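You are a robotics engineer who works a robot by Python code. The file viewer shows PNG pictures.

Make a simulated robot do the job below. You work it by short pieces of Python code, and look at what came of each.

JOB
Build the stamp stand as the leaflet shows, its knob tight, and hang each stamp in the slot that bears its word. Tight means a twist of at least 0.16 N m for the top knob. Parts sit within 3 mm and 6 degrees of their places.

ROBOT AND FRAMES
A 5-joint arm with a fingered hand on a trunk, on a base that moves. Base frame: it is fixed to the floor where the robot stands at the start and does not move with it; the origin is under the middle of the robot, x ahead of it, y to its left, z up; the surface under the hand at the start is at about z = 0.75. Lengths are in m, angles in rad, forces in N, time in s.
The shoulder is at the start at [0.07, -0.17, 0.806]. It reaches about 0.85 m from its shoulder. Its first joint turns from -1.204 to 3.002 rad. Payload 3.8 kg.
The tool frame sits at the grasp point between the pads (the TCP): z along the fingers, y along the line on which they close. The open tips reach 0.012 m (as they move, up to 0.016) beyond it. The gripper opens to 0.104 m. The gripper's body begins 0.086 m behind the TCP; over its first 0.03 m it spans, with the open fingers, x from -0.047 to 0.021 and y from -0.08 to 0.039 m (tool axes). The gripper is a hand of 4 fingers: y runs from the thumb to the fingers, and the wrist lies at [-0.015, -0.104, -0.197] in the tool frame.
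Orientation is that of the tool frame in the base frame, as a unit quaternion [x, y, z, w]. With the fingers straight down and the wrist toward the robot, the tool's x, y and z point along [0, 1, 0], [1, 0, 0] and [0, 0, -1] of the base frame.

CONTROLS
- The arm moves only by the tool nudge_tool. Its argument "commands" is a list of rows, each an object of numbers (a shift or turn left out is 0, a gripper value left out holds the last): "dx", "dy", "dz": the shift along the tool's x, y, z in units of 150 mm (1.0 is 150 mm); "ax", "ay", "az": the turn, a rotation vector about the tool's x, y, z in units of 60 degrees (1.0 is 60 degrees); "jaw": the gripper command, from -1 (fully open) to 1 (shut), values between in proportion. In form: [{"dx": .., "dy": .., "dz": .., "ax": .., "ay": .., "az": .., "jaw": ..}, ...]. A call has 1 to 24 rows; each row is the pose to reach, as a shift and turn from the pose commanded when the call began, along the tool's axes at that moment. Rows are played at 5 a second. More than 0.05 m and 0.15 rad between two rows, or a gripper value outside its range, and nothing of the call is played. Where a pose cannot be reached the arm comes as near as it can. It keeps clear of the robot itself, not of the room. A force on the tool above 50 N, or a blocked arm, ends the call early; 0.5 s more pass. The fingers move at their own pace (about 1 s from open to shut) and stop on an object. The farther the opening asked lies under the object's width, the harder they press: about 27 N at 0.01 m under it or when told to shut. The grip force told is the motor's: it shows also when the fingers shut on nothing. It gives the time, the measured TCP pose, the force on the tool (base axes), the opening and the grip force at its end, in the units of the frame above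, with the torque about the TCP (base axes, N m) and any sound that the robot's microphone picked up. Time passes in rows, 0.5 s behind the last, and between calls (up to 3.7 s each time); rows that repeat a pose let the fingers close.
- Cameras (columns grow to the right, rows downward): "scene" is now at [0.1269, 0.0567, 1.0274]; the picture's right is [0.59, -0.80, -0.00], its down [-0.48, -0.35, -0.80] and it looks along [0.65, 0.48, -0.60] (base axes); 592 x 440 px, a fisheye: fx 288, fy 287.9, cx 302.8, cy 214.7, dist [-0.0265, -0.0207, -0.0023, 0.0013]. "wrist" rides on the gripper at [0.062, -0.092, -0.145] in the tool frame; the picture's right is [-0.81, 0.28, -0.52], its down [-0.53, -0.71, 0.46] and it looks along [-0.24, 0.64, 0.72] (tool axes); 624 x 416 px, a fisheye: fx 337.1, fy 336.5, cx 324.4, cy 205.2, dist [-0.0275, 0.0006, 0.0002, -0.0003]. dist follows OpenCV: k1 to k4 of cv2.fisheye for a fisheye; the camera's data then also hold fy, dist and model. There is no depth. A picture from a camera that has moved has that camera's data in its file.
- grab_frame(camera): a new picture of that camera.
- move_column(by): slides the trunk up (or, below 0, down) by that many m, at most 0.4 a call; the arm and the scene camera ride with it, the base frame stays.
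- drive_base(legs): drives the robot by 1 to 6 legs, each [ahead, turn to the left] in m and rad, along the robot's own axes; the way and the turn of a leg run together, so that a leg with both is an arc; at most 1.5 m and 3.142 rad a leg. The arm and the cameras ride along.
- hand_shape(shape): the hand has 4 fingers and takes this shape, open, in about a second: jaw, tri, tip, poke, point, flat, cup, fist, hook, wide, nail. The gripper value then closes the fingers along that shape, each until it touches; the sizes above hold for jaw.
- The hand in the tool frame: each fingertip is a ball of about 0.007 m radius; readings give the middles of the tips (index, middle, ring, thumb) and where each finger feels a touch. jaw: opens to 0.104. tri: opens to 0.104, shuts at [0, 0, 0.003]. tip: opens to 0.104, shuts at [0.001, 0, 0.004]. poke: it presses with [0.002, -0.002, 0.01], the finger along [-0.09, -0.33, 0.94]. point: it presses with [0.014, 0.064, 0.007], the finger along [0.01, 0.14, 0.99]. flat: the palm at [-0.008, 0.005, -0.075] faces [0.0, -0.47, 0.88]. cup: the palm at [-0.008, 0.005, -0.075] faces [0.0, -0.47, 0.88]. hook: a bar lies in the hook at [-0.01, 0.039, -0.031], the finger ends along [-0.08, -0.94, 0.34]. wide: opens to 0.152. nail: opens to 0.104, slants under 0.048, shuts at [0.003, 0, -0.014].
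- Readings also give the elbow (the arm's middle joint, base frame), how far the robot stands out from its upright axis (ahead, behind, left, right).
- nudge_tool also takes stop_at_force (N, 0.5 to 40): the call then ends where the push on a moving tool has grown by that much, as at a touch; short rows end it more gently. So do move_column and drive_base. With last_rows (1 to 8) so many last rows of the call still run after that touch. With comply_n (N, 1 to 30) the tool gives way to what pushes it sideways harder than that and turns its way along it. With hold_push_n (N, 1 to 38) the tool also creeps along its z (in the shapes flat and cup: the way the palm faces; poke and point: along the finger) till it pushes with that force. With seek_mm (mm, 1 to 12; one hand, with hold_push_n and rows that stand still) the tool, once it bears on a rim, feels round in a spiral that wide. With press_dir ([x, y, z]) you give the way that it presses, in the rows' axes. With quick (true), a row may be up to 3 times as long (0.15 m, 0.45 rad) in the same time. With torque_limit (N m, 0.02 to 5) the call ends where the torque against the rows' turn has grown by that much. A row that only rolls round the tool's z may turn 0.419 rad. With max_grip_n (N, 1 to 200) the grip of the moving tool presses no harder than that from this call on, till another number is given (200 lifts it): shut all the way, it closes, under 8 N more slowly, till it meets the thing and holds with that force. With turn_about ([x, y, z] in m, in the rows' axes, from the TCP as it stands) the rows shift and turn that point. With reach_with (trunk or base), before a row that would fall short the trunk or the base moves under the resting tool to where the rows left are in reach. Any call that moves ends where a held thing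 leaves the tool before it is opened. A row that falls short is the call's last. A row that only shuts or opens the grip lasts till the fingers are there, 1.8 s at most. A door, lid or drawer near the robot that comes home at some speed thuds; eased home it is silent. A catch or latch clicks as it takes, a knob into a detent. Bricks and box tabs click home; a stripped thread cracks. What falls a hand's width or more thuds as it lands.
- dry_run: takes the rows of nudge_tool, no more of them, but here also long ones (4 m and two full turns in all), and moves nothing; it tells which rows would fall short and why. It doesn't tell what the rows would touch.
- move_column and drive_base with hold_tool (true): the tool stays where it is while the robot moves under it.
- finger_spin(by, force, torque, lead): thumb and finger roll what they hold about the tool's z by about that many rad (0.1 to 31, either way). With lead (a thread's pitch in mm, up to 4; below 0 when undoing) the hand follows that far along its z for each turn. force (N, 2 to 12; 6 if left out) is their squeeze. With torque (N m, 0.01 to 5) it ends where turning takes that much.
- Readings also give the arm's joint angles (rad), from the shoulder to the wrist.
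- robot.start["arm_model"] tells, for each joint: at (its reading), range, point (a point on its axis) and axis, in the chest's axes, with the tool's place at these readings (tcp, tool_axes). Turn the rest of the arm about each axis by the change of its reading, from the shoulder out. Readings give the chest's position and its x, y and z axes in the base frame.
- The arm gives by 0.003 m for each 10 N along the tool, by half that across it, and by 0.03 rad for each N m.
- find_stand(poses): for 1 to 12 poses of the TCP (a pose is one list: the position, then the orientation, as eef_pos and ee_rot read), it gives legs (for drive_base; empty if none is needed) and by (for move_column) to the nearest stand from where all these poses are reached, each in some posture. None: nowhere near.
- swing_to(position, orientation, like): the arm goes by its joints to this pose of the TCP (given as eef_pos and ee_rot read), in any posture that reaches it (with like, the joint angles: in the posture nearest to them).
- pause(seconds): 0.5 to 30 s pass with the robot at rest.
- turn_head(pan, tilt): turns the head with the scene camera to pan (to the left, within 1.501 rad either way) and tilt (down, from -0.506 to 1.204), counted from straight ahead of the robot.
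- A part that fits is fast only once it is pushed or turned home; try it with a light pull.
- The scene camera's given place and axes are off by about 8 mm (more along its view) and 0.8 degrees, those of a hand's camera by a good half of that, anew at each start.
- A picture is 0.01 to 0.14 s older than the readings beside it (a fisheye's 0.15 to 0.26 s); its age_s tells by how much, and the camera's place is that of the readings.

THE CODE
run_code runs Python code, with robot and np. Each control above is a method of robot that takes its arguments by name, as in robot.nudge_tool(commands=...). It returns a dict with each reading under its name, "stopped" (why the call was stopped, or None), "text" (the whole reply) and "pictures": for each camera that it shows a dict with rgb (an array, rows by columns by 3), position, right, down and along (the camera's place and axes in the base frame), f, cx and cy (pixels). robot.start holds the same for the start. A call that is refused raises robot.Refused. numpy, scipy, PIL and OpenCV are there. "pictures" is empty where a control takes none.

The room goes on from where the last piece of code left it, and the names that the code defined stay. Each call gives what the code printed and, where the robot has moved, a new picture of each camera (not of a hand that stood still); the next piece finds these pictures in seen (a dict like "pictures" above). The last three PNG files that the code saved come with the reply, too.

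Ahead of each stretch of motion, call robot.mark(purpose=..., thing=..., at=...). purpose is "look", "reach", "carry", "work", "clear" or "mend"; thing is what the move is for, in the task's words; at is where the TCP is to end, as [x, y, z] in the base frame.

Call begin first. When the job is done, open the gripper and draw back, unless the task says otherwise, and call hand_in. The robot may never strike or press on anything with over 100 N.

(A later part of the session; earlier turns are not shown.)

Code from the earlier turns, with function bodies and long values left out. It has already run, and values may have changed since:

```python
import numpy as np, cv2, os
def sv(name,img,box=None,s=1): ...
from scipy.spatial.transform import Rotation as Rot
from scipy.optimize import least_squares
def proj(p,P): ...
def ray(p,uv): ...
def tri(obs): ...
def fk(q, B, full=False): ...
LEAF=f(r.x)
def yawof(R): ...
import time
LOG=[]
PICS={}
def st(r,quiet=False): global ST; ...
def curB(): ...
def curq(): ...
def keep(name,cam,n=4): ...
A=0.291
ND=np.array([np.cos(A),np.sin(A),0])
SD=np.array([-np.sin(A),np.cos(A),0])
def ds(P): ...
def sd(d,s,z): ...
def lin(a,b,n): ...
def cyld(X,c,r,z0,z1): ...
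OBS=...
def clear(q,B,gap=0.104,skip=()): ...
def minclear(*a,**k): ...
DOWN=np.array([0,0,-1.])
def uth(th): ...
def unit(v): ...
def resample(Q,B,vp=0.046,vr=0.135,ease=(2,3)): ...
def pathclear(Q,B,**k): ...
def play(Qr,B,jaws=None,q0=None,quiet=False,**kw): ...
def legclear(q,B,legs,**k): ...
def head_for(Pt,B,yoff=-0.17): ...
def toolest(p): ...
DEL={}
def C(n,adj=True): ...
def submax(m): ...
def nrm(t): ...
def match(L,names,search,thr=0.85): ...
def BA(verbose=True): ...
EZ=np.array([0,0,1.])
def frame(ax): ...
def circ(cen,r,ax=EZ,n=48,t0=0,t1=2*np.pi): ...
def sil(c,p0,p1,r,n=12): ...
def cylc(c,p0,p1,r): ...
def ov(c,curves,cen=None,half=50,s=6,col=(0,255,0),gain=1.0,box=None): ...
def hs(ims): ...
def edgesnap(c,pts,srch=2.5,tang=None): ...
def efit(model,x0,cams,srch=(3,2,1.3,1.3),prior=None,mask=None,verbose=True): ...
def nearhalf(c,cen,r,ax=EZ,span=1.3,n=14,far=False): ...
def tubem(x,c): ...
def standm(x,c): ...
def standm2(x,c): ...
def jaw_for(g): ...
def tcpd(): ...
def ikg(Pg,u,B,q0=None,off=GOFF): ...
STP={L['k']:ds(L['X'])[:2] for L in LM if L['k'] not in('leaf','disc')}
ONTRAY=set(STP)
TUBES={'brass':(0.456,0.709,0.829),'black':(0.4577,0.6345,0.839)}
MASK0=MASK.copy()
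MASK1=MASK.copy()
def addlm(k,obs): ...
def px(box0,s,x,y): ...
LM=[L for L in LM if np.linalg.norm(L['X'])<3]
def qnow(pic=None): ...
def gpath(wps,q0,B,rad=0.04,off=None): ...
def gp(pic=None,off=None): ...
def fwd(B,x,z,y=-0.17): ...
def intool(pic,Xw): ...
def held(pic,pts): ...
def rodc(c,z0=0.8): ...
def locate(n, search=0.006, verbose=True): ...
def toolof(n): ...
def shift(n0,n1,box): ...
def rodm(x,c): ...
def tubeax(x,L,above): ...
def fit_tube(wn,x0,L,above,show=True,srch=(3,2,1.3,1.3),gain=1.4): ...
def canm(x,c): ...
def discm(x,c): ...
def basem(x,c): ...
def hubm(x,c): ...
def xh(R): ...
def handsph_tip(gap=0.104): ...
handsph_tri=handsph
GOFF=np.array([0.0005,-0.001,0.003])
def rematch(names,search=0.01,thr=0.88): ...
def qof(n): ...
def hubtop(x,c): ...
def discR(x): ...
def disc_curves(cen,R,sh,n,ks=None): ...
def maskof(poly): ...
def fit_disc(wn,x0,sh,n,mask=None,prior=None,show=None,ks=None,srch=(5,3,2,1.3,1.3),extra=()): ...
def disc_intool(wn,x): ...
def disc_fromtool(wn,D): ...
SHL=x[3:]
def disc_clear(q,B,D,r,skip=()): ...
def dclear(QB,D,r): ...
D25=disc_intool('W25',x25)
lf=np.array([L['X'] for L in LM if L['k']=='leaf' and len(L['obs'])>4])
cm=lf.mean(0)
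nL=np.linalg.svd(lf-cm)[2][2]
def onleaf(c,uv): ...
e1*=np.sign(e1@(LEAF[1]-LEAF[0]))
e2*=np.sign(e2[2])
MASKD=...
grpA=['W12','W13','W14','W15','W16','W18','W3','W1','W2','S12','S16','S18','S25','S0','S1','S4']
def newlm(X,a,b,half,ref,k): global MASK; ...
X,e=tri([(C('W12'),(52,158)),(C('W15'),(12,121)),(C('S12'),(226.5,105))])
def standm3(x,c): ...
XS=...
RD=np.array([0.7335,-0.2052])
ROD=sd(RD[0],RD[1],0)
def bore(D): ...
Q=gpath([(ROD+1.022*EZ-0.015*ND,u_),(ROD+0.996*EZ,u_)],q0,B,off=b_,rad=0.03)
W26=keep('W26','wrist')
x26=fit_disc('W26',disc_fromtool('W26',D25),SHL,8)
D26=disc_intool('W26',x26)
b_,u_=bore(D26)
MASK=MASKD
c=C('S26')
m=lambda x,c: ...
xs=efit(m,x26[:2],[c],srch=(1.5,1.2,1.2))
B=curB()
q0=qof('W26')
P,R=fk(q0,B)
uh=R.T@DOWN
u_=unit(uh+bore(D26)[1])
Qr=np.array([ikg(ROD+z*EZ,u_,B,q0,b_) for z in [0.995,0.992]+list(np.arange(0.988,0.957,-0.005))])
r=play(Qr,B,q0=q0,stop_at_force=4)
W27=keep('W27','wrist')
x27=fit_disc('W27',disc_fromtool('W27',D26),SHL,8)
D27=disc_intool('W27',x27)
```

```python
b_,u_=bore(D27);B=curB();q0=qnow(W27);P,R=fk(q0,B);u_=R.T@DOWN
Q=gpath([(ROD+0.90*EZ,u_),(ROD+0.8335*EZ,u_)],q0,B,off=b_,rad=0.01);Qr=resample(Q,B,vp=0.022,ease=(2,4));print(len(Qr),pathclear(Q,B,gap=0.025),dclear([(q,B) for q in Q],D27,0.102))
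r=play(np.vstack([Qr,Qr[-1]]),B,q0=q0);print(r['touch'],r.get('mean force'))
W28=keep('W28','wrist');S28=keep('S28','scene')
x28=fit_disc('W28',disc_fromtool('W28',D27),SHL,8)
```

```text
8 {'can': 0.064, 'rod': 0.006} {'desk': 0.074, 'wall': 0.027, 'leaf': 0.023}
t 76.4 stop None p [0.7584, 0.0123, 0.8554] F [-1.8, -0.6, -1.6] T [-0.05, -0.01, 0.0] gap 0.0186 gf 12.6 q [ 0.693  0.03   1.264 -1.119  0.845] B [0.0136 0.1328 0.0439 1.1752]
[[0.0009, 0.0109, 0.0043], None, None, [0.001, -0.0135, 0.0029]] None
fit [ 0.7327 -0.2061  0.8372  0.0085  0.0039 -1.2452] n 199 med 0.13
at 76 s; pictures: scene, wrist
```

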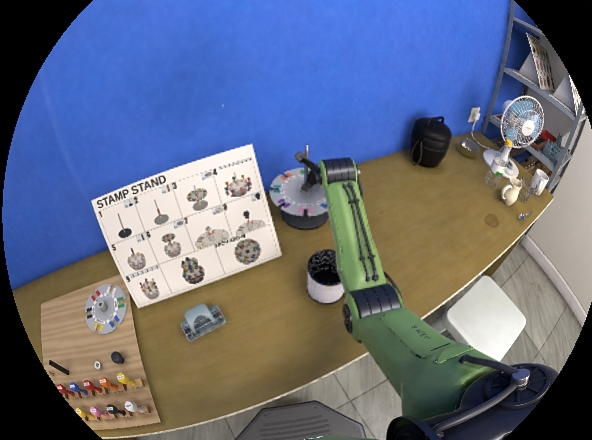

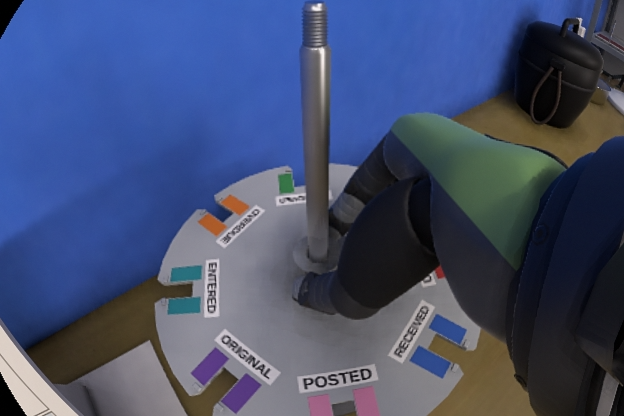

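```python
D28=disc_intool('W28',x28);b_,_=bore(D28);B=curB();q0=qnow(W28);b0=gp(W28,b_);b0=b0-0.0005*ND
Qr=np.array([ikg(b0-dz*EZ,u_,B,q0,b_) for dz in np.arange(0.002,0.013,0.002)])
r=play(Qr,B,q0=q0,stop_at_force=3)
W29=keep('W29','wrist');S29=keep('S29','scene')
x29=fit_disc('W29',disc_fromtool('W29',D28),SHL,8)
c=C('W29',False)
def tipm(x,c):
    o=sd(x[0],x[1],0);return sil(c,o+0.93*EZ,o+(x[2]-0.003)*EZ,0.005,12)+sil(c,o+(x[2]+0.002)*EZ,o+(x[3]-0.003)*EZ,x[4],6)+[nearhalf(c,o+x[2]*EZ,0.005,n=8)]
sv('a.png',ov(c,tipm([x29[0],x29[1],0.975,0.99,0.004],c),box=(270,0,360,110),s=6))
```

```text
t 77.5 stop stopped in row 3: the force on the tool changed by as much as was asked; the commanded pose now lies on the row's line, as far along as the tool got p [0.758, 0.0123, 0.8546] F [0.4, 0.2, -0.5] T [-0.02, 0.0, 0.01] gap 0.019 gf 11.4 q [ 0.689  0.031  1.267 -1.119  0.845] B [0.0134 0.133  0.0439 1.1752]
clock: 77.5
eef_pos: [0.758, 0.0123, 0.8546]
ee_rot: [0.852, 0.441, 0.251, -0.127]
ft_force: [0.4, 0.2, -0.5]
wrist_torque: [-0.02, 0.0, 0.01]
finger_gap: 0.019
finger_force: 11.4
shape: tip
fingertips: [[0.0011, 0.0154, 0.0044], [-0.008, -0.0022, -0.0582], [-0.0248, -0.0037, -0.0666], [0.0013, -0.0176, 0.0025]]
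touch: [[0.001, 0.0112, 0.0038], -, -, [0.0015, -0.0134, 0.0034]]
joint angles: [0.689, 0.031, 0.0, 1.267, 0.0, -1.119, 0.845]
elbow: [0.3325, -0.031, 0.9321]
joints allow a turn about the tool's z of: [0.0, 0.0]
trunk travel left (down, up): [-0.628, 0.312]
robot x, y, heading: [0.0143, 0.1341, 0.046]
stands out: [0.769, 0.272, 0.309, 0.309]
chest position: [0.0134, 0.133, 1.1752]
chest axes: [[0.999, 0.0439, -0.0002], [-0.0439, 0.999, 0.0002], [0.0002, -0.0002, 1.0]]
head pan, tilt: [-0.199, 0.799]
stopped in row 3: the force on the tool changed by as much as was asked; the commanded pose now lies on the row's line, as far along as the tool got
fit [ 0.7322 -0.2055  0.8368  0.004  -0.0021 -1.2601] n 203 med 0.12
at 78 s; pictures: scene, wrist, a.png
```

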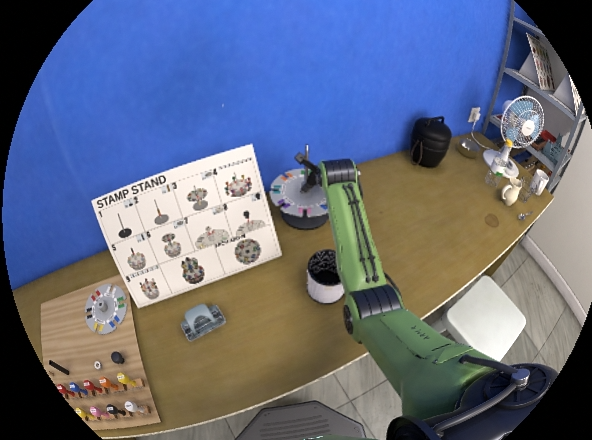

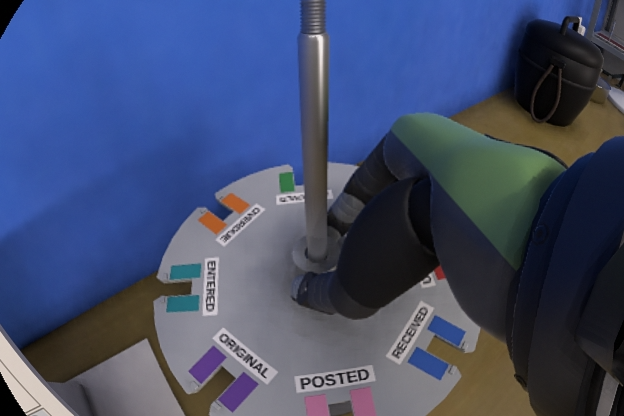

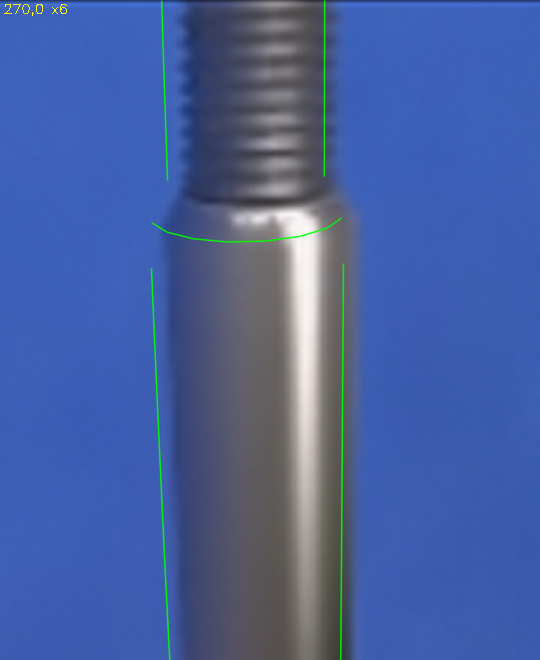

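```python
STP.update({L['k']:ds(L['X'])[:2] for L in LM if L['k'] in STP and len(L['obs'])>1})
print({L['k']:ds(L['X']).round(4).tolist() for L in LM if L['k'] in STP})
def sideview(c,o,z0,z1,half=0.03,res=0.00012):
    v=c['position']-o;v[2]=0;w=np.cross(EZ,unit(v));a,z=np.meshgrid(np.arange(-half,half,res),np.arange(z1,z0,-res))
    uv=proj(c,o+a.reshape(-1,1)*w+z.reshape(-1,1)*EZ).reshape(a.shape+(2,)).astype(np.float32);im=cv2.remap(c['rgb'],uv[...,0],uv[...,1],cv2.INTER_CUBIC)
    for zz in np.arange(np.ceil(z0*100)/100,z1,0.01):
        y=int((z1-zz)/res);cv2.line(im,(0,y),(25,y),(0,255,0),1);cv2.putText(im,'%.2f'%zz,(28,y+4),0,0.4,(255,255,0),1)
    for aa in(-0.01,-0.005,0,0.005,0.01):
        x=int((aa+half)/res);cv2.line(im,(x,0),(x,im.shape[0]),(0,255,255),1) if aa==0 else cv2.line(im,(x,0),(x,20),(0,255,0),1)
    return im
sv('a.png',hs([sideview(C(n),sd(*STP[k],0),0.745,0.85) for n,k in(('S0','CHECKED'),('W8','PAID'),('W7','URGENT'))]))
```

```text
{'RECEIVED': [0.3854, 0.5585, 0.8331], 'VOID': [0.3871, 0.5017, 0.8337], 'OVERDUE': [0.3885, 0.4461, 0.8332], 'CHECKED': [0.3818, 0.3954, 0.838], 'DRAFT': [0.3174, 0.555, 0.8343], 'POSTED': [0.3192, 0.4994, 0.8348], 'FILED': [0.3207, 0.444, 0.8338], 'PAID': [0.3809, 0.7263, 0.8331], 'SENT': [0.3824, 0.6703, 0.8331], 'URGENT': [0.3841, 0.6144, 0.8331], 'ENTERED': [0.3131, 0.7247, 0.8331], 'ORIGINAL': [0.3146, 0.6684, 0.8332], 'APPROVED': [0.3161, 0.6124, 0.8332]}
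at 78 s; pictures: a.png
```

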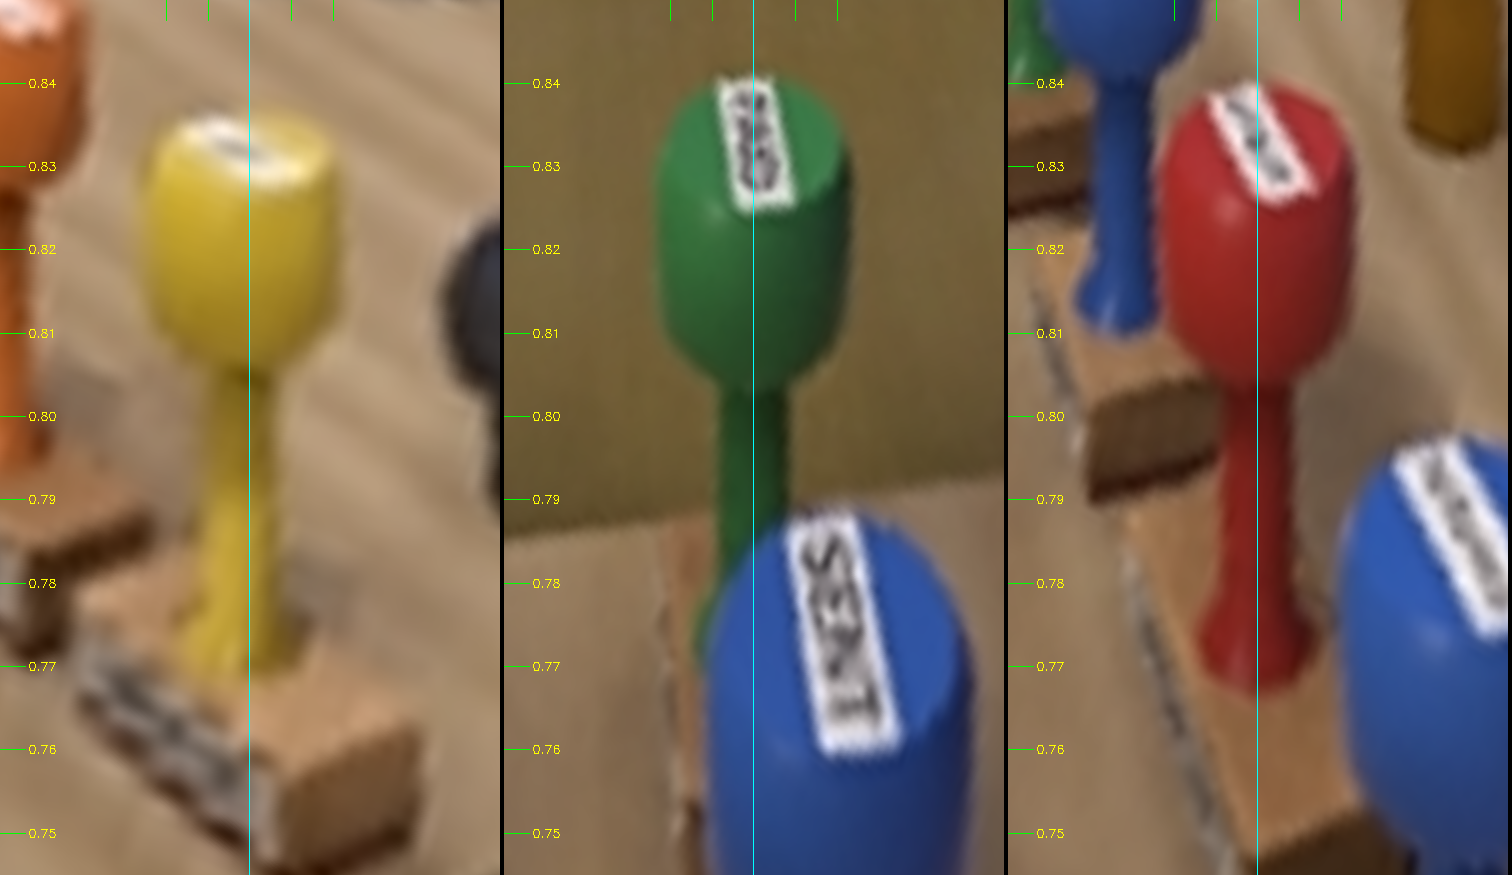

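```python
U0=np.array([0,0,1.])
B=curB();q0=qnow(W29);P,R=fk(q0,B);g0=P+R@GOFF
robot.mark(purpose='clear',thing='large disc',at=[float(v) for v in fwd(B,0.55,0.945)])
Q=gpath([(g0+0.006*EZ,u_),(g0-0.04*xh(R)+0.022*EZ,u_),(fwd(B,0.63,0.89),uth(15))],q0,B,rad=0.02);Qr=np.vstack([q0,resample(Q,B)]);print(len(Qr),pathclear(Q,B,gap=0.045))
r=play(Qr,B,[jaw_for(0.045)]*len(Qr),q0=q0)
r=st(robot.move_column(by=0.09))
W30=keep('W30','wrist');S30=keep('S30','scene')
MASK=MASK1;locate('W30');locate('S30')
def fit_disc2(cams,x0,sh,n,mask,prior=None,show=None,ks=None,srch=(4,2.5,1.5,1.3),verbose=True,half=130):
    m=lambda x,c:disc_curves(sd(*x[:3]),discR(x[3:]),sh,n,ks)
    x=efit(m,x0,cams,mask=mask,prior=prior,srch=srch,verbose=verbose)
    if show:sv(show,ov(cams[0],m(x,cams[0]),sd(*x[:3]),half=half,s=3))
    return x
x30=fit_disc2([C('W30')],x29,SHL,8,MASK1,show='a.png');print(np.degrees(x30[5])+225)
```

```text
7 {'can': 0.064, 'rod': 0.015}
t 80.5 stop None p [0.6514, -0.0116, 0.8911] F [-0.3, 0.2, 0.1] T [-0.02, -0.02, 0.03] gap 0.0447 gf 0.1 q [ 0.578  0.061  1.737 -1.625  0.49 ] B [0.0133 0.133  0.0439 1.1752]
t 82.1 stop None p [0.6509, -0.0121, 0.981] F [0.5, 0.2, -0.7] T [0.02, 0.04, -0.02] gap 0.0447 gf 0.1 q [ 0.576  0.061  1.735 -1.623  0.492] B [0.0147 0.1332 0.0439 1.2662]
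W30 13 marks [-1.  -0.2 -0.8  0.3 -0.7 -0. ]
S30 65 marks [ 0.2 -0.2 -0.6  0.3 -0.1 -0.2]
fit [ 0.7341 -0.2052  0.8349  0.0038 -0.0032 -1.2581] n 244 med 0.18
152.91609991615815
at 82 s; pictures: scene, wrist, a.png
```

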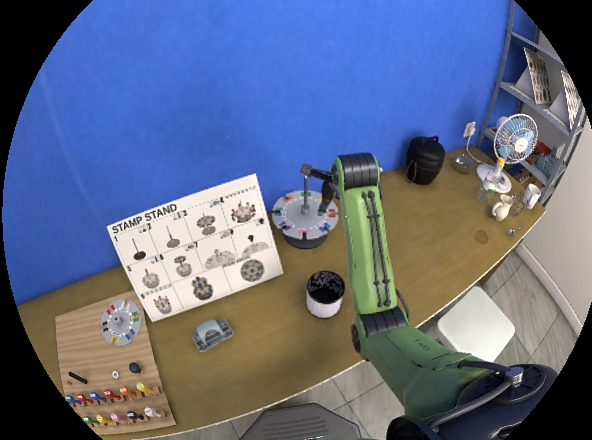

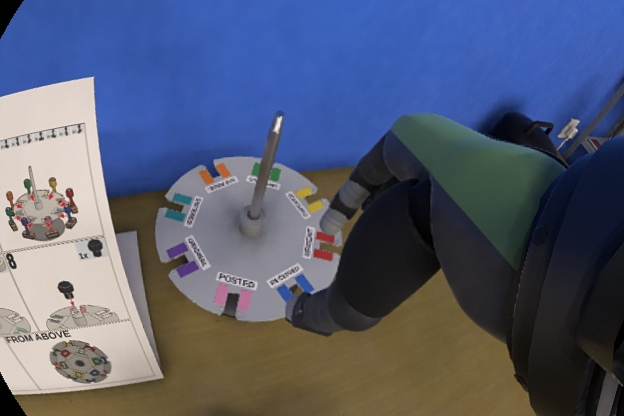

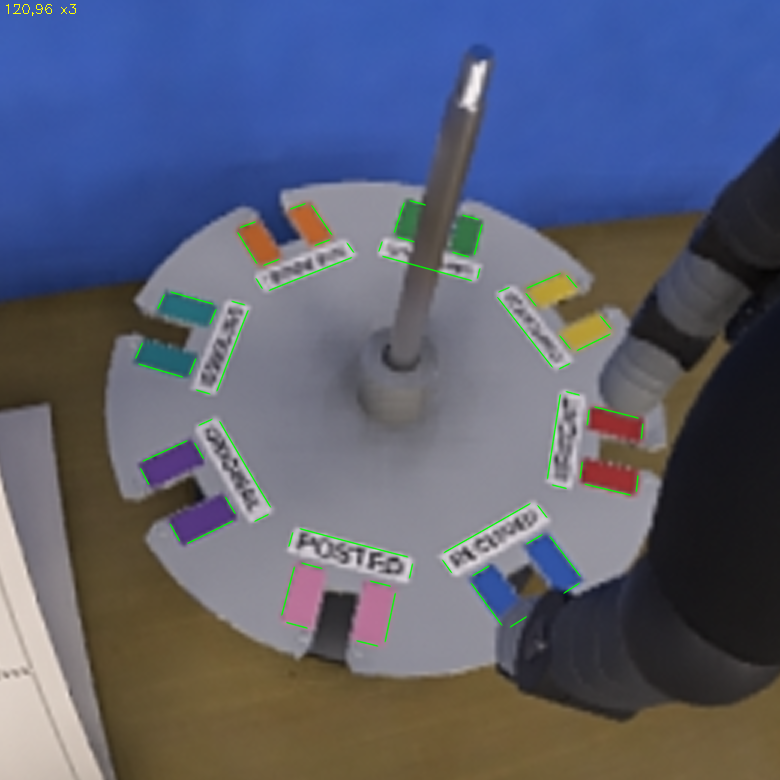

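```python
ZS=0.8332;ZG=0.826;ZL=0.835;RSEAT=0.0815
STP['CHECKED']=np.array([0.3900,0.3900]);STP['COPY']=np.array([0.3222,0.3882])
OBS['stamps']=lambda X:np.min([cyld(X,STP[k],0.012,0.75,ZS) for k in ONTRAY]+[np.ones(len(X))],0)
TUBES['black']=(0.4551,0.635,0.838)
OBS['discL']=lambda X:cyld(X,RD,0.102,0.832,0.835)
handsph=handsph_tri;GOFF=np.array([-0.0003,-0.001,0.003])
def wrap(a): return (a+np.pi)%(2*np.pi)-np.pi
def polar(r,phi,z,cen=None):
    cen=RD if cen is None else cen;return sd(cen[0]+r*np.cos(phi),cen[1]+r*np.sin(phi),z)
QV=np.array([0.5,0,1.6,-1.45,0])
def yaw_at(P,B,q0=QV): q=ikg(P,U0,B,q0);return yawof(fk(q,B)[1])-A,q
def pick_heading(P,B,yaw):
    h0,_=head_for(P,B);best=None;q=QV
    for h in h0+np.arange(-0.1,0.42,0.01):
        b=np.array([B[0],B[1],h,B[3]])
        try:y,q=yaw_at(P,b,q)
        except AssertionError:continue
        e=abs(wrap(y-yaw))+0.1*abs(h-h0)
        if best is None or e<best[0]:best=(e,h,y,q,h-h0)
    return best[1:]
B=curB();LAB0=np.radians(181.5)
hP,_=head_for(polar(RSEAT,np.radians(105),0.85),B,-0.15);BP=np.array([B[0],B[1],hP,B[3]]);yP,qP=yaw_at(polar(RSEAT,np.radians(105),0.85),BP);print(hP,np.degrees(yP),qP,clear(qP,BP,gap=0.036))
for k in('POSTED','RECEIVED','URGENT','CHECKED','APPROVED','OVERDUE','ENTERED','ORIGINAL'):
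    h,y,q,dh=pick_heading(sd(*STP[k],ZG),B,LAB0-np.radians(105)+yP);ONTRAY.discard(k);print(k,round(h,2),round(dh,2),np.degrees(y).round(1),q.round(2),minclear(q,[B[0],B[1],h,B[3]],gap=0.038));ONTRAY.add(k)
qc=ikg(fwd(BP,0.55,0.945),U0,BP,QV);print(qc,legclear(qc,BP,[[0,1.8]],gap=0.1))
```

```text
0.14330703494705826 -7.610349510659778 [ 0.6633 -0.0093  1.1301 -1.1476 -0.0116] {'desk': np.float64(0.0855001082744431), 'wall': np.float64(0.10011341692552424), 'leaf': np.float64(0.02495361436248504), 'punch': np.float64(0.2248271112097999), 'can': np.float64(0.12930894990048683), 'rod': np.float64(0.025764941311194084), 'stamps': np.float64(0.44219337495493516), 'tubes': np.float64(0.6878661561194743), 'discL': np.float64(0.007500108274443147)}
POSTED 1.77 0.15 68.8 [-0.22  0.25  2.23 -1.39  0.41] (0.003, 'stamps')
RECEIVED 1.5 -0.02 68.8 [ 0.15  0.01  1.85 -1.36  0.01] (0.004, 'stamps')
URGENT 1.59 0.03 68.8 [ 0.25  0.06  1.71 -1.32  0.1 ] (0.004, 'stamps')
CHECKED 1.27 -0.1 61.3 [-0.17 -0.08  2.21 -1.39 -0.14] (0.005, 'stamps')
APPROVED 1.85 0.17 69.1 [ 0.06  0.24  1.94 -1.39  0.41] (0.004, 'stamps')
OVERDUE 1.33 -0.1 65.7 [-0.06 -0.09  2.09 -1.39 -0.14] (0.004, 'stamps')
ENTERED 1.92 0.21 68.9 [ 0.33  0.26  1.55 -1.29  0.42] (0.012, 'stamps')
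ORIGINAL 1.89 0.19 68.9 [ 0.19  0.25  1.76 -1.36  0.42] (0.004, 'stamps')
[ 0.3881  0.033   1.9811 -1.7243  0.0514] {'leaf': 0.022}
at 82 s; pictures: none, as the robot has not moved
```

```python
XC_,ZC_=0.55,0.945;GAP=0.036;PHI_REL=np.radians(105)
def turn_to(h,gap=0.036):
    B=curB();t=float(wrap(h-B[2]));cl=legclear(curq(),B,[[0,t]],gap=gap,skip=('discL',))
    assert min(list(cl.values())+[1])>0.015,cl
    r=st(robot.drive_base(legs=[[0,t]]),True)
    if r['stopped']:print(r['text']);raise RuntimeError('drive stopped')
    return r
def run(wps,q0=None,rad=0.04,vp=0.046,ease=(2,3),jaw=None,off=None,gap=0.036,minc=-0.002,skip=(),quiet=True,pre=(),post=0,**kw):
    B=curB();q0=qnow() if q0 is None else q0
    Q=gpath(wps,q0,B,rad=rad,off=off);cl=pathclear(Q,B,gap=gap,skip=skip);assert min(list(cl.values())+[1])>minc,cl
    Qr=resample(Q,B,vp=vp,ease=ease);Qr=np.vstack([q0]*len(pre)+[Qr]+[Qr[-1]]*post)
    jw=list(pre)+[None]*(len(Qr)-len(pre))
    if jaw is not None:jw=list(pre)+list(jaw(len(Qr)-len(pre)))
    r=play(Qr,B,jw,q0=q0,quiet=quiet,**kw);global QEND;QEND=Qr[-1]
    return r
def above(k,jaw=None):
    B=curB();G=sd(*STP[k],ZG);g=gp();mid=G+0.075*EZ+0.25*np.r_[(g-G)[:2],0]
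    return run([(mid,U0),(G+0.028*EZ,U0)],rad=0.05,jaw=jaw)
k='POSTED';B=curB()
robot.mark(purpose='reach',thing='stamp POSTED',at=[float(v) for v in sd(*STP[k],ZG)])
run([(fwd(B,XC_,ZC_+0.015),U0)],q0=qof('W30'),gap=0.045)
h,y,q,dh=pick_heading(sd(*STP[k],ZG),curB(),LAB0-PHI_REL+yP);turn_to(h,0.045)
st(robot.hand_shape(shape='tri'),True)
r=above(k,jaw=lambda n:[jaw_for(g) for g in np.maximum(np.linspace(0.08,-0.02,n),GAP)]);print(r['eef_pos'],r['finger_gap'],r['fingertips'],curB(),curq())
W31=keep('W31','wrist');S31=keep('S31','scene')
sv('a.png',ov(C('W31',False),[circ(sd(*STP[k],ZS),0.0105)],box=(190,170,390,370),s=5))
```

```text
[0.1597, 0.5746, 0.8578] 0.0364 [[0.0095, 0.025, 0.0037], [-0.0087, 0.026, 0.0039], [-0.0254, -0.0077, -0.0546], [-0.0004, -0.0251, 0.0034]] [0.0146 0.1335 1.7542 1.2662] [-0.159  0.234  2.288 -1.518  0.394]
at 92 s; pictures: scene, wrist, a.png
```

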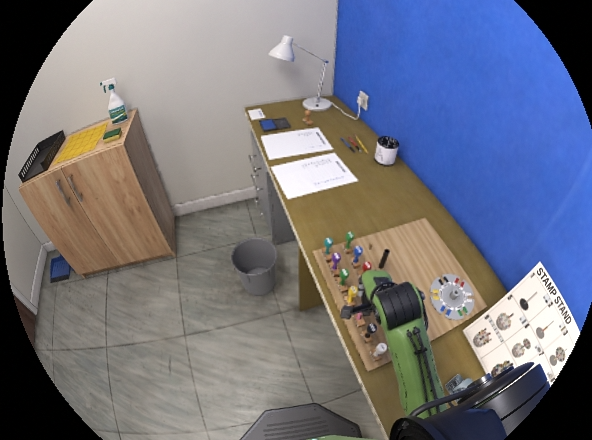

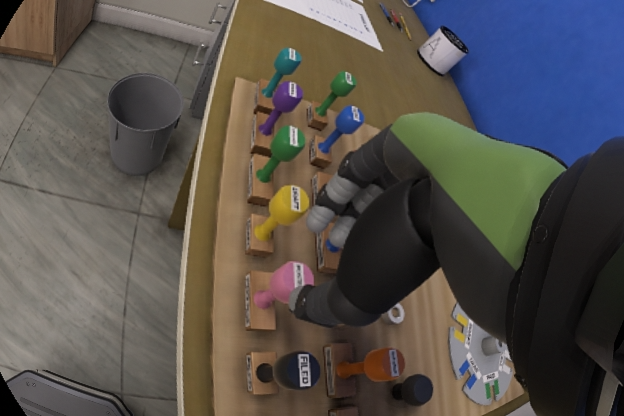

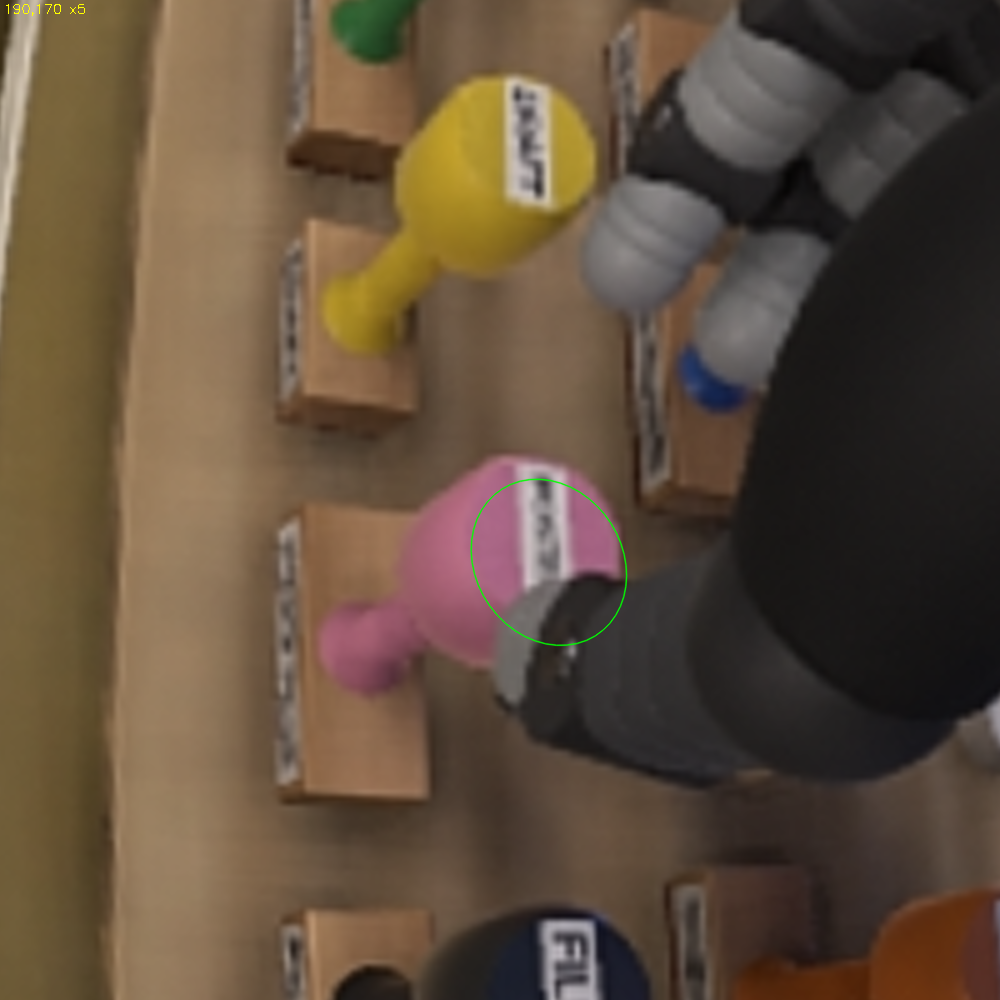

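```python
from scipy.interpolate import PchipInterpolator
from matplotlib.path import Path as MPath
PZ=np.array([-0.0235,-0.021,-0.017,-0.012,-0.006,0]);SSH=np.array([0.0065,0.0092,0.0110,0.0118,0.0117,0.0103, 0.0042,0.061,0.010,0.0093,0.0035,0.007])
SHORT={'DRAFT','FILED','COPY','VOID','SENT','PAID'};BLEN={k:(0.016 if k in SHORT else 0.0215) for k in STP}
def revsil(c,o,M,zs,rs,drs):
    v=M.T@(c['position']-o);D=np.hypot(v[0],v[1]);p0=np.arctan2(v[1],v[0]);k=np.clip((rs-drs*(zs-v[2]))/D,-1,1)
    return [np.c_[rs*np.cos(p0+s*np.arccos(k)),rs*np.sin(p0+s*np.arccos(k)),zs]@M.T+o for s in(1,-1)]
def stamp_curves(c,o,M,hl,sh=None,parts='lknb'):
    sh=SSH if sh is None else sh;f=lambda a,b,m:lin(a,b,m)@M.T+o;out=[];ax=M[:,2];rn,hb,hw,ll,lw,rf=sh[6:]
    if 'l' in parts:
        for s in(1,-1):out+=[f([s*lw,-ll+.002,0],[s*lw,ll-.002,0],8)]
    if 'k' in parts:
        pr=PchipInterpolator(PZ,sh[:6]);zs=np.linspace(-0.0175,-0.001,14);out+=revsil(c,o,M,zs,pr(zs),pr(zs,1))+[nearhalf(c,o,sh[5],ax,0.9,12,far=True)]
    if 'n' in parts:out+=sil(c,o-0.036*ax,o-0.050*ax,rn,7)+[nearhalf(c,o-hb*ax,rf,ax,1.4,10)]
    if 'b' in parts:
        for s in(1,-1):out+=[f([s*hw,-hl+.002,-hb],[s*hw,hl-.002,-hb],16),f([-hw+.002,s*hl,-hb],[hw-.002,s*hl,-hb],9)]
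    return out
def stamp_hull(c,o,M):
    return [cv2.convexHull(proj(c,np.vstack([circ(o+z*M[:,2],r,M[:,2],16) for z,r in pr])).astype(np.float32))[:,0] for pr in(((0,.0112),(-.008,.0128),(-.017,.012),(-.0235,.0075)),((-.02,.0052),(-.052,.0052),(-.061,.008)))]
def inpoly(poly,uv): return np.array([cv2.pointPolygonTest(poly,(float(u),float(v)),False)>=0 for u,v in uv])
def stamp_model(c,x0,hl,parts='lknb',occ=()):
    # x: d,s,ztop,tilt,tilt,yaw ; drops points hidden by the stamp itself
    o,M=sd(*x0[:3]),discR(x0[3:6]);H=stamp_hull(c,o,M);tags=[]
    for p in parts:tags+=[p]*len(stamp_curves(c,o,M,hl,parts=p))
    keepi=[]
    for t,k in zip(tags,stamp_curves(c,o,M,hl,parts=parts)):
        uv=proj(c,k);m=np.ones(len(k),bool)
        if t in'nb':m&=~inpoly(H[0],uv)
        if t=='b':m&=~inpoly(H[1],uv)
        for h in occ:m&=~inpoly(h,uv)
        keepi.append(m)
    def model(x,c,sh=None,hl=hl):return [k[m] for k,m in zip(stamp_curves(c,sd(*x[:3]),discR(x[3:6]),hl,sh,parts),keepi) if m.sum()>=2]
    return model
MASK3=maskof([(285,316),(285,288),(305,281),(335,280),(338,250),(325,246),(303,228),(318,185),(400,108),(450,112),(570,160),(600,135),(624,130),(624,416),(525,416),(503,345),(440,278),(372,333),(315,332)])
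locate('W31');items=[('W31','DRAFT'),('W31','POSTED'),('W8','URGENT'),('W8','RECEIVED'),('W10','PAID'),('W7','OVERDUE'),('W7','VOID')]
for it in range(2):
    xs=[]
    for n,k in items:
        c=C(n);x0=np.r_[STP[k],ZS,0,0,LAB0];md=stamp_model(c,x0,BLEN[k]);x=efit(md,x0,[c],mask=MASK3 if n in('W31','W10') else MASK0,srch=(3,2,1.3),prior=[1,1,1e-5,1e-5,1e-5,1],verbose=it==1);xs.append((c,x,md,k))
    cs=[dict(c,i=i) for i,(c,_,_,_) in enumerate(xs)]
    y=efit(lambda y,c:xs[c['i']][2](xs[c['i']][1],c,y[:12],y[12] if xs[c['i']][3] in SHORT else y[13]),np.r_[SSH,BLEN['PAID'],BLEN['POSTED']],cs,mask=MASK3,srch=(2.5,1.5,1.3),prior=[0.0005]*6+[.001]*8)
    SSH=y[:12];BLEN={k:(y[12] if k in SHORT else y[13]) for k in STP}
sv('a.png',np.vstack([hs([ov(c,md(x,c,None,BLEN[k]),sd(x[0],x[1],0.80),half=50,s=4) for c,x,md,k in xs[i:i+3]]) for i in(0,3)]))
```

```text
Traceback (most recent call last):
  File "code59", line 3, in <module>
    from matplotlib.path import Path as MPath
ModuleNotFoundError: No module named 'matplotlib'
at 92 s; pictures: none, as the robot has not moved
```

```python
from scipy.interpolate import PchipInterpolator
PZ=np.array([-0.0235,-0.021,-0.017,-0.012,-0.006,0]);SSH=np.array([0.0065,0.0092,0.0110,0.0118,0.0117,0.0103, 0.0042,0.061,0.010,0.0093,0.0035,0.007])
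SHORT={'DRAFT','FILED','COPY','VOID','SENT','PAID'};BLEN={k:(0.016 if k in SHORT else 0.0215) for k in STP}
def revsil(c,o,M,zs,rs,drs):
    v=M.T@(c['position']-o);D=np.hypot(v[0],v[1]);p0=np.arctan2(v[1],v[0]);k=np.clip((rs-drs*(zs-v[2]))/D,-1,1)
    return [np.c_[rs*np.cos(p0+s*np.arccos(k)),rs*np.sin(p0+s*np.arccos(k)),zs]@M.T+o for s in(1,-1)]
def stamp_curves(c,o,M,hl,sh=None,parts='lknb'):
    sh=SSH if sh is None else sh;f=lambda a,b,m:lin(a,b,m)@M.T+o;out=[];ax=M[:,2];rn,hb,hw,ll,lw,rf=sh[6:]
    if 'l' in parts:
        for s in(1,-1):out+=[f([s*lw,-ll+.002,0],[s*lw,ll-.002,0],8)]
    if 'k' in parts:
        pr=PchipInterpolator(PZ,sh[:6]);zs=np.linspace(-0.0175,-0.001,14);out+=revsil(c,o,M,zs,pr(zs),pr(zs,1))+[nearhalf(c,o,sh[5],ax,0.9,12,far=True)]
    if 'n' in parts:out+=sil(c,o-0.036*ax,o-0.050*ax,rn,7)+[nearhalf(c,o-hb*ax,rf,ax,1.4,10)]
    if 'b' in parts:
        for s in(1,-1):out+=[f([s*hw,-hl+.002,-hb],[s*hw,hl-.002,-hb],16),f([-hw+.002,s*hl,-hb],[hw-.002,s*hl,-hb],9)]
    return out
def stamp_hull(c,o,M):
    return [cv2.convexHull(proj(c,np.vstack([circ(o+z*M[:,2],r,M[:,2],16) for z,r in pr])).astype(np.float32))[:,0] for pr in(((0,.0112),(-.008,.0128),(-.017,.012),(-.0235,.0075)),((-.02,.0052),(-.052,.0052),(-.061,.008)))]
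def inpoly(poly,uv): return np.array([cv2.pointPolygonTest(poly,(float(u),float(v)),False)>=0 for u,v in uv])
def stamp_model(c,x0,hl,parts='lknb',occ=()):
    o,M=sd(*x0[:3]),discR(x0[3:6]);H=stamp_hull(c,o,M);tags=[]
    for p in parts:tags+=[p]*len(stamp_curves(c,o,M,hl,parts=p))
    keepi=[]
    for t,k in zip(tags,stamp_curves(c,o,M,hl,parts=parts)):
        uv=proj(c,k);m=np.ones(len(k),bool)
        if t in'nb':m&=~inpoly(H[0],uv)
        if t=='b':m&=~inpoly(H[1],uv)
        for h in occ:m&=~inpoly(h,uv)
        keepi.append(m)
    def model(x,c,sh=None,hl=hl):return [k[m] for k,m in zip(stamp_curves(c,sd(*x[:3]),discR(x[3:6]),hl,sh,parts),keepi) if m.sum()>=2]
    return model
MASK3=maskof([(285,316),(285,288),(305,281),(335,280),(338,250),(325,246),(303,228),(318,185),(400,108),(450,112),(570,160),(600,135),(624,130),(624,416),(525,416),(503,345),(440,278),(372,333),(315,332)])
locate('W31');items=[('W31','DRAFT'),('W31','POSTED'),('W8','URGENT'),('W8','RECEIVED'),('W10','PAID'),('W7','OVERDUE'),('W7','VOID')]
for it in range(2):
    xs=[]
    for n,k in items:
        c=C(n);x0=np.r_[STP[k],ZS,0,0,LAB0];md=stamp_model(c,x0,BLEN[k]);x=efit(md,x0,[c],mask=MASK3 if n in('W31','W10') else MASK0,srch=(3,2,1.3),prior=[1,1,1e-5,1e-5,1e-5,1],verbose=it==1);xs.append((c,x,md,k))
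    cs=[dict(c,i=i) for i,(c,_,_,_) in enumerate(xs)]
    y=efit(lambda y,c:xs[c['i']][2](xs[c['i']][1],c,y[:12],y[12] if xs[c['i']][3] in SHORT else y[13]),np.r_[SSH,BLEN['PAID'],BLEN['POSTED']],cs,mask=MASK3,srch=(2.5,1.5,1.3),prior=[0.0005]*6+[.001]*8)
    SSH=y[:12];BLEN={k:(y[12] if k in SHORT else y[13]) for k in STP}
sv('a.png',np.vstack([hs([ov(c,md(x,c,None,BLEN[k]),sd(x[0],x[1],0.80),half=50,s=4) for c,x,md,k in xs[i:i+3]]) for i in(0,3)]))
```

```text
W31 13 marks [ 0.9  1.4 -0.9 -0.4 -1.1 -0.7]
fit [0.0065 0.0095 0.0113 0.0118 0.0119 0.0103 0.0043 0.0604 0.0099 0.0093 0.0033 0.0071 0.0156 0.0224] n 765 med 0.23
fit [ 0.3178  0.5566  0.8332  0.     -0.      3.1459] n 114 med 0.2
fit [0.3192 0.5005 0.8332 0.     0.     3.1751] n 102 med 0.28
fit [ 0.3839  0.6143  0.8332 -0.      0.      3.1672] n 115 med 0.14
fit [ 0.3855  0.5584  0.8332 -0.      0.      3.1657] n 99 med 0.16
fit [0.3808 0.7265 0.8332 0.     0.     3.1615] n 123 med 0.17
fit [ 0.3887  0.4464  0.8332 -0.      0.      3.1653] n 121 med 0.25
fit [ 0.3872  0.5024  0.8332  0.     -0.      3.1731] n 119 med 0.17
fit [0.0064 0.0098 0.0115 0.0117 0.0119 0.0102 0.0044 0.0602 0.0098 0.0093 0.0033 0.0071 0.0156 0.0225] n 771 med 0.21
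at 92 s; pictures: a.png
```

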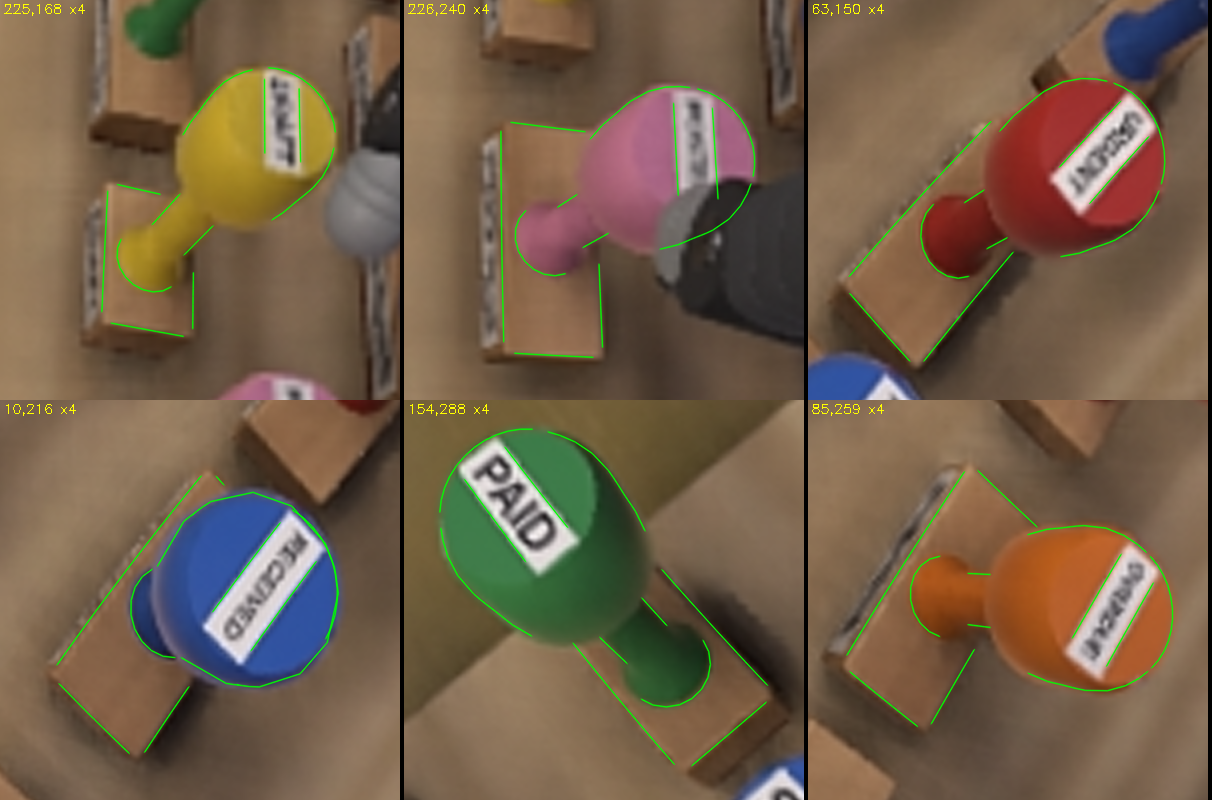

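```python
NP=[32]
def snap(scene=False):
    n='W%d'%NP[0];keep(n,'wrist',3)
    if scene:keep('S%d'%NP[0],'scene',3)
    NP[0]+=1;return n
def see_stamp(n,k):
    global MASK
    MASK=MASK3;locate(n,verbose=False);c=C(n);x0=np.r_[STP[k],ZS,0,0,LAB0];x=x0
    for s in((5,3),(2,1.3)):
        x=efit(stamp_model(c,x,BLEN[k]),x,[c],mask=MASK3,srch=s,prior=[1,1,1e-5,1e-5,1e-5,1],verbose=False)
    md=stamp_model(c,x,BLEN[k]);im=ov(c,md(x,c),sd(x[0],x[1],0.81),half=55,s=4)
    print(k,'on tray',x[[0,1,5]],'moved',((x-x0)[:2]*1e3).round(1),'quality',quality(c,md(x,c),MASK3));return x,im
def quality(c,curves,mask):
    e=[];tot=0
    for k in curves:
        u,n,ok=edgesnap(c,k,2.0);p=proj(c,k);ii=np.clip(p,0,[623,415]).astype(int);v=mask[ii[:,1],ii[:,0]]==0;tot+=v.sum();e+=list(np.abs(((p-u)*n).sum(1))[ok&v])
    return round(float((np.array(e)<0.7).sum()/max(tot,1)),2)
def pose_intool(n,x,refined=True):
    P,R=toolof(n) if refined else toolest(PICS[n]);return R.T@(sd(*x[:3])-P),R.T@discR(x[3:6])
def pose_fromtool(T,D):
    P,R=T;M=R@D[1];z=M[:,2];tv=np.cross(EZ,z);tv*=np.arcsin(min(1,np.linalg.norm(tv)))/(np.linalg.norm(tv)+1e-12)
    Y=Rot.from_rotvec(-tv).as_matrix()@M;return np.r_[ds(P+R@D[0]),tv@ND,tv@SD,np.arctan2(Y[1,0],Y[0,0])-A]
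MASK4=maskof([(291,312),(291,282),(303,272),(332,268),(334,250),(305,247),(300,235),(318,200),(400,108),(450,112),(570,160),(600,135),(624,130),(624,416),(525,416),(503,345),(440,278),(372,325),(320,327)])
def see_held(n,k,D,zprior=0.0004):
    c=C(n);x=x0=pose_fromtool(toolof(n),D)
    for s in((4,2.5),(2,1.3)):
        x=efit(stamp_model(c,x,BLEN[k]),np.r_[x[:2],x0[2],x[3:]],[c],mask=MASK4,srch=s,prior=[0.003,0.003,zprior,0.1,0.1,0.2],verbose=False)
    md=stamp_model(c,x,BLEN[k]);D2=pose_intool(n,x);ql=quality(c,md(x,c),MASK4)
    print(k,'held: top',(D2[0]*1e3).round(1),'axis',D2[1][:,2].round(3),'quality',ql)
    return x,D2,ov(c,md(x,c),sd(x[0],x[1],x[2]-0.025),half=55,s=4),ql
def pick(k,n,x):
    B=curB();q0=qof(n);G=sd(x[0],x[1],ZG);ONTRAY.discard(k)
    for L in LM:
        if L['k']==k:L['gone']=True
    Q=gpath([(G+0.014*EZ,U0),(G,U0)],q0,B,rad=0.005);Q1=resample(Q,B,vp=0.012,ease=(1,2));qg=Q1[-1]
    P,R=fk(qg,B);D=(R.T@(sd(*x[:3])-P),R.T@discR(x[3:6]))
    r=play(np.vstack([Q1,qg,qg]),B,[None]*(len(Q1)+1)+[1.0],q0=q0,max_grip_n=9,quiet=True);print('grip',r['finger_gap'],r['finger_force'],r.get('touch'),r['ft_force'])
    assert 0.010<r['finger_gap']<0.028 and not r['stopped']
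    robot.mark(purpose='carry',thing='stamp '+k,at=[float(v) for v in polar(RSEAT,PHI_REL,0.85)])
    r=run([(G+0.085*EZ,U0),(fwd(B,XC_,ZC_),U0)],q0=qg,rad=0.04,gap=0.022,ease=(3,3));print('lift',r['finger_gap'],r['finger_force'],r['ft_force'])
    assert not r['stopped']
    return D
k='POSTED';x,im1=see_stamp('W31',k);D=pick(k,'W31',x)
n=snap();xh_,D,im2,ql=see_held(n,k,D);sv('a.png',hs([im1,im2]))
```

```text
POSTED on tray [0.3192 0.5004 3.1767] moved [-0.  1.] quality 0.85
grip 0.0177 8.8 [[0.0059, 0.0109, 0.0045], [-0.0056, 0.0099, 0.0038], None, [0.0014, -0.0102, 0.0032]] [0.9, 0.6, -0.2]
lift 0.0171 9.1 [-0.1, -1.3, 0.1]
POSTED held: top [ 1.2 -1.2 -4.3] axis [ 0.026 -0.048 -0.998] quality 0.71
at 97 s; pictures: scene, wrist, a.png
```

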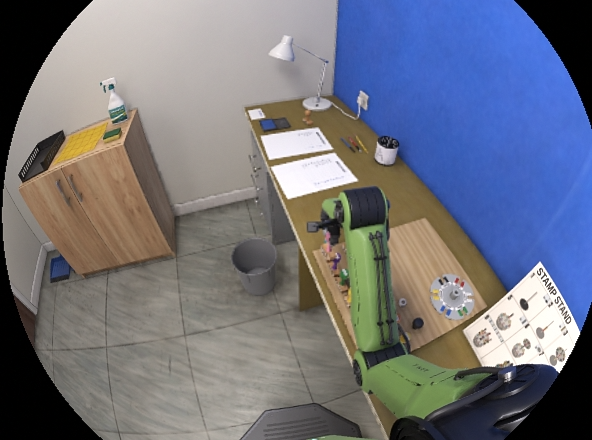

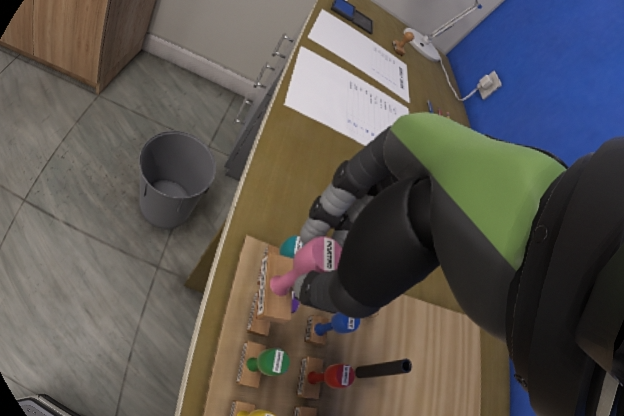

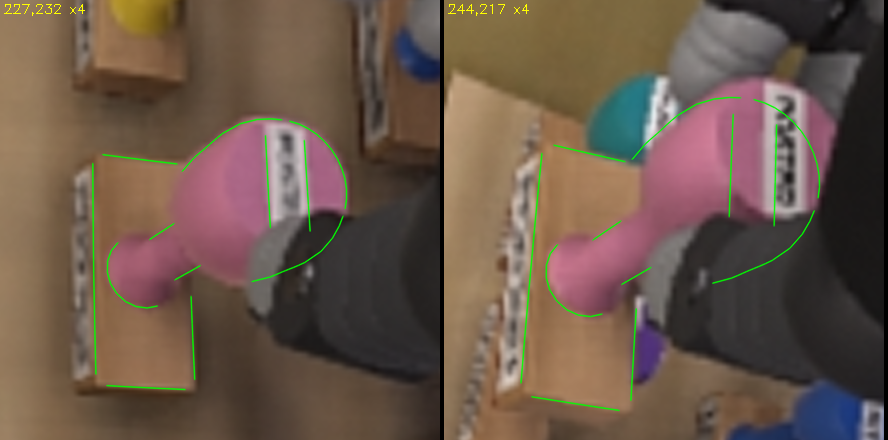

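```python
def see_held(n,k,D,verbose=True):
    c=C(n);T=toolof(n);best=None;lab=D[1][:,0].copy();lab[2]=0;lab=unit(lab);M0=np.stack([lab,np.cross(-EZ,lab),-EZ],1)
    for D0 in [D]+[(np.array([0,0.0003,z]),M0) for z in(-0.004,-0.007,-0.010)]:
        x=x0=pose_fromtool(T,D0);xg=pose_fromtool(T,(np.array([0,0.0003,D0[0][2]]),M0))
        for s in((3.5,2.5),(2,1.3)):
            md=stamp_model(c,x,BLEN[k]);x=efit2(md,x,[c],MASK4,s,xg,[0.001,0.001,0.004,0.08,0.08,0.2])
        md=stamp_model(c,x,BLEN[k]);ql=quality(c,md(x,c),MASK4)
        if best is None or ql>best[0]:best=(ql,x,md)
    ql,x,md=best;D2=pose_intool(n,x)
    if verbose:print(k,'held: top',(D2[0]*1e3).round(1),'axis',D2[1][:,2].round(3),'quality',ql)
    return x,D2,ov(c,md(x,c),sd(x[0],x[1],x[2]-0.025),half=55,s=4),ql
def efit2(model,x,cams,mask,srch,xp,prior):
    x=np.array(x,float)
    for s in srch:
        tg=[]
        for c in cams:
            l=[]
            for k in model(x,c):
                u,n,ok=edgesnap(c,k,s)
                if mask is not None and c['cam']=='wrist':
                    ii=np.clip(u,0,[623,415]).astype(int);ok&=mask[ii[:,1],ii[:,0]]==0
                l.append((u,n,ok))
            tg.append([np.concatenate(z) for z in zip(*l)])
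        def f(x):
            r=[(((proj(c,np.vstack(model(x,c)))-u)*n).sum(1))[ok] for c,(u,n,ok) in zip(cams,tg)];r=np.concatenate(r)
            return np.r_[np.sign(r)*0.35*np.sqrt(np.log1p((r/0.35)**2)),0.5*(x-xp)/np.array(prior)]
        x=least_squares(f,x,x_scale=1e-3,max_nfev=25).x
    return x
t=time.time();xh_,D,im2,ql=see_held(n,k,D);print(time.time()-t,ST['touch'],ST['fingertips']);sv('a.png',im2,None,2)
print([ (l['eef_pos'],l['joint angles']) for l in LOG[-3:]])
```

```text
POSTED held: top [-0.4  1.  -8.7] axis [-0.025  0.021 -0.999] quality 0.8
3.2086613178253174 [[0.0065, 0.0104, 0.0042], [-0.0074, 0.0098, 0.0029], None, [0.0002, -0.0119, 0.0033]] [[0.009, 0.0142, 0.0044], [-0.0084, 0.0143, 0.0035], [-0.0249, -0.0041, -0.0661], [-0.0001, -0.017, 0.0028]]
[([0.1597, 0.5746, 0.8578], [-0.159, 0.234, 0.0, 2.288, 0.0, -1.518, 0.394]), ([0.1616, 0.5725, 0.8252], [-0.208, 0.227, 0.0, 2.211, 0.0, -1.388, 0.372]), ([0.0807, 0.7055, 0.9458], [0.384, 0.037, 0.0, 1.981, 0.0, -1.719, 0.052])]
at 97 s; pictures: a.png
```

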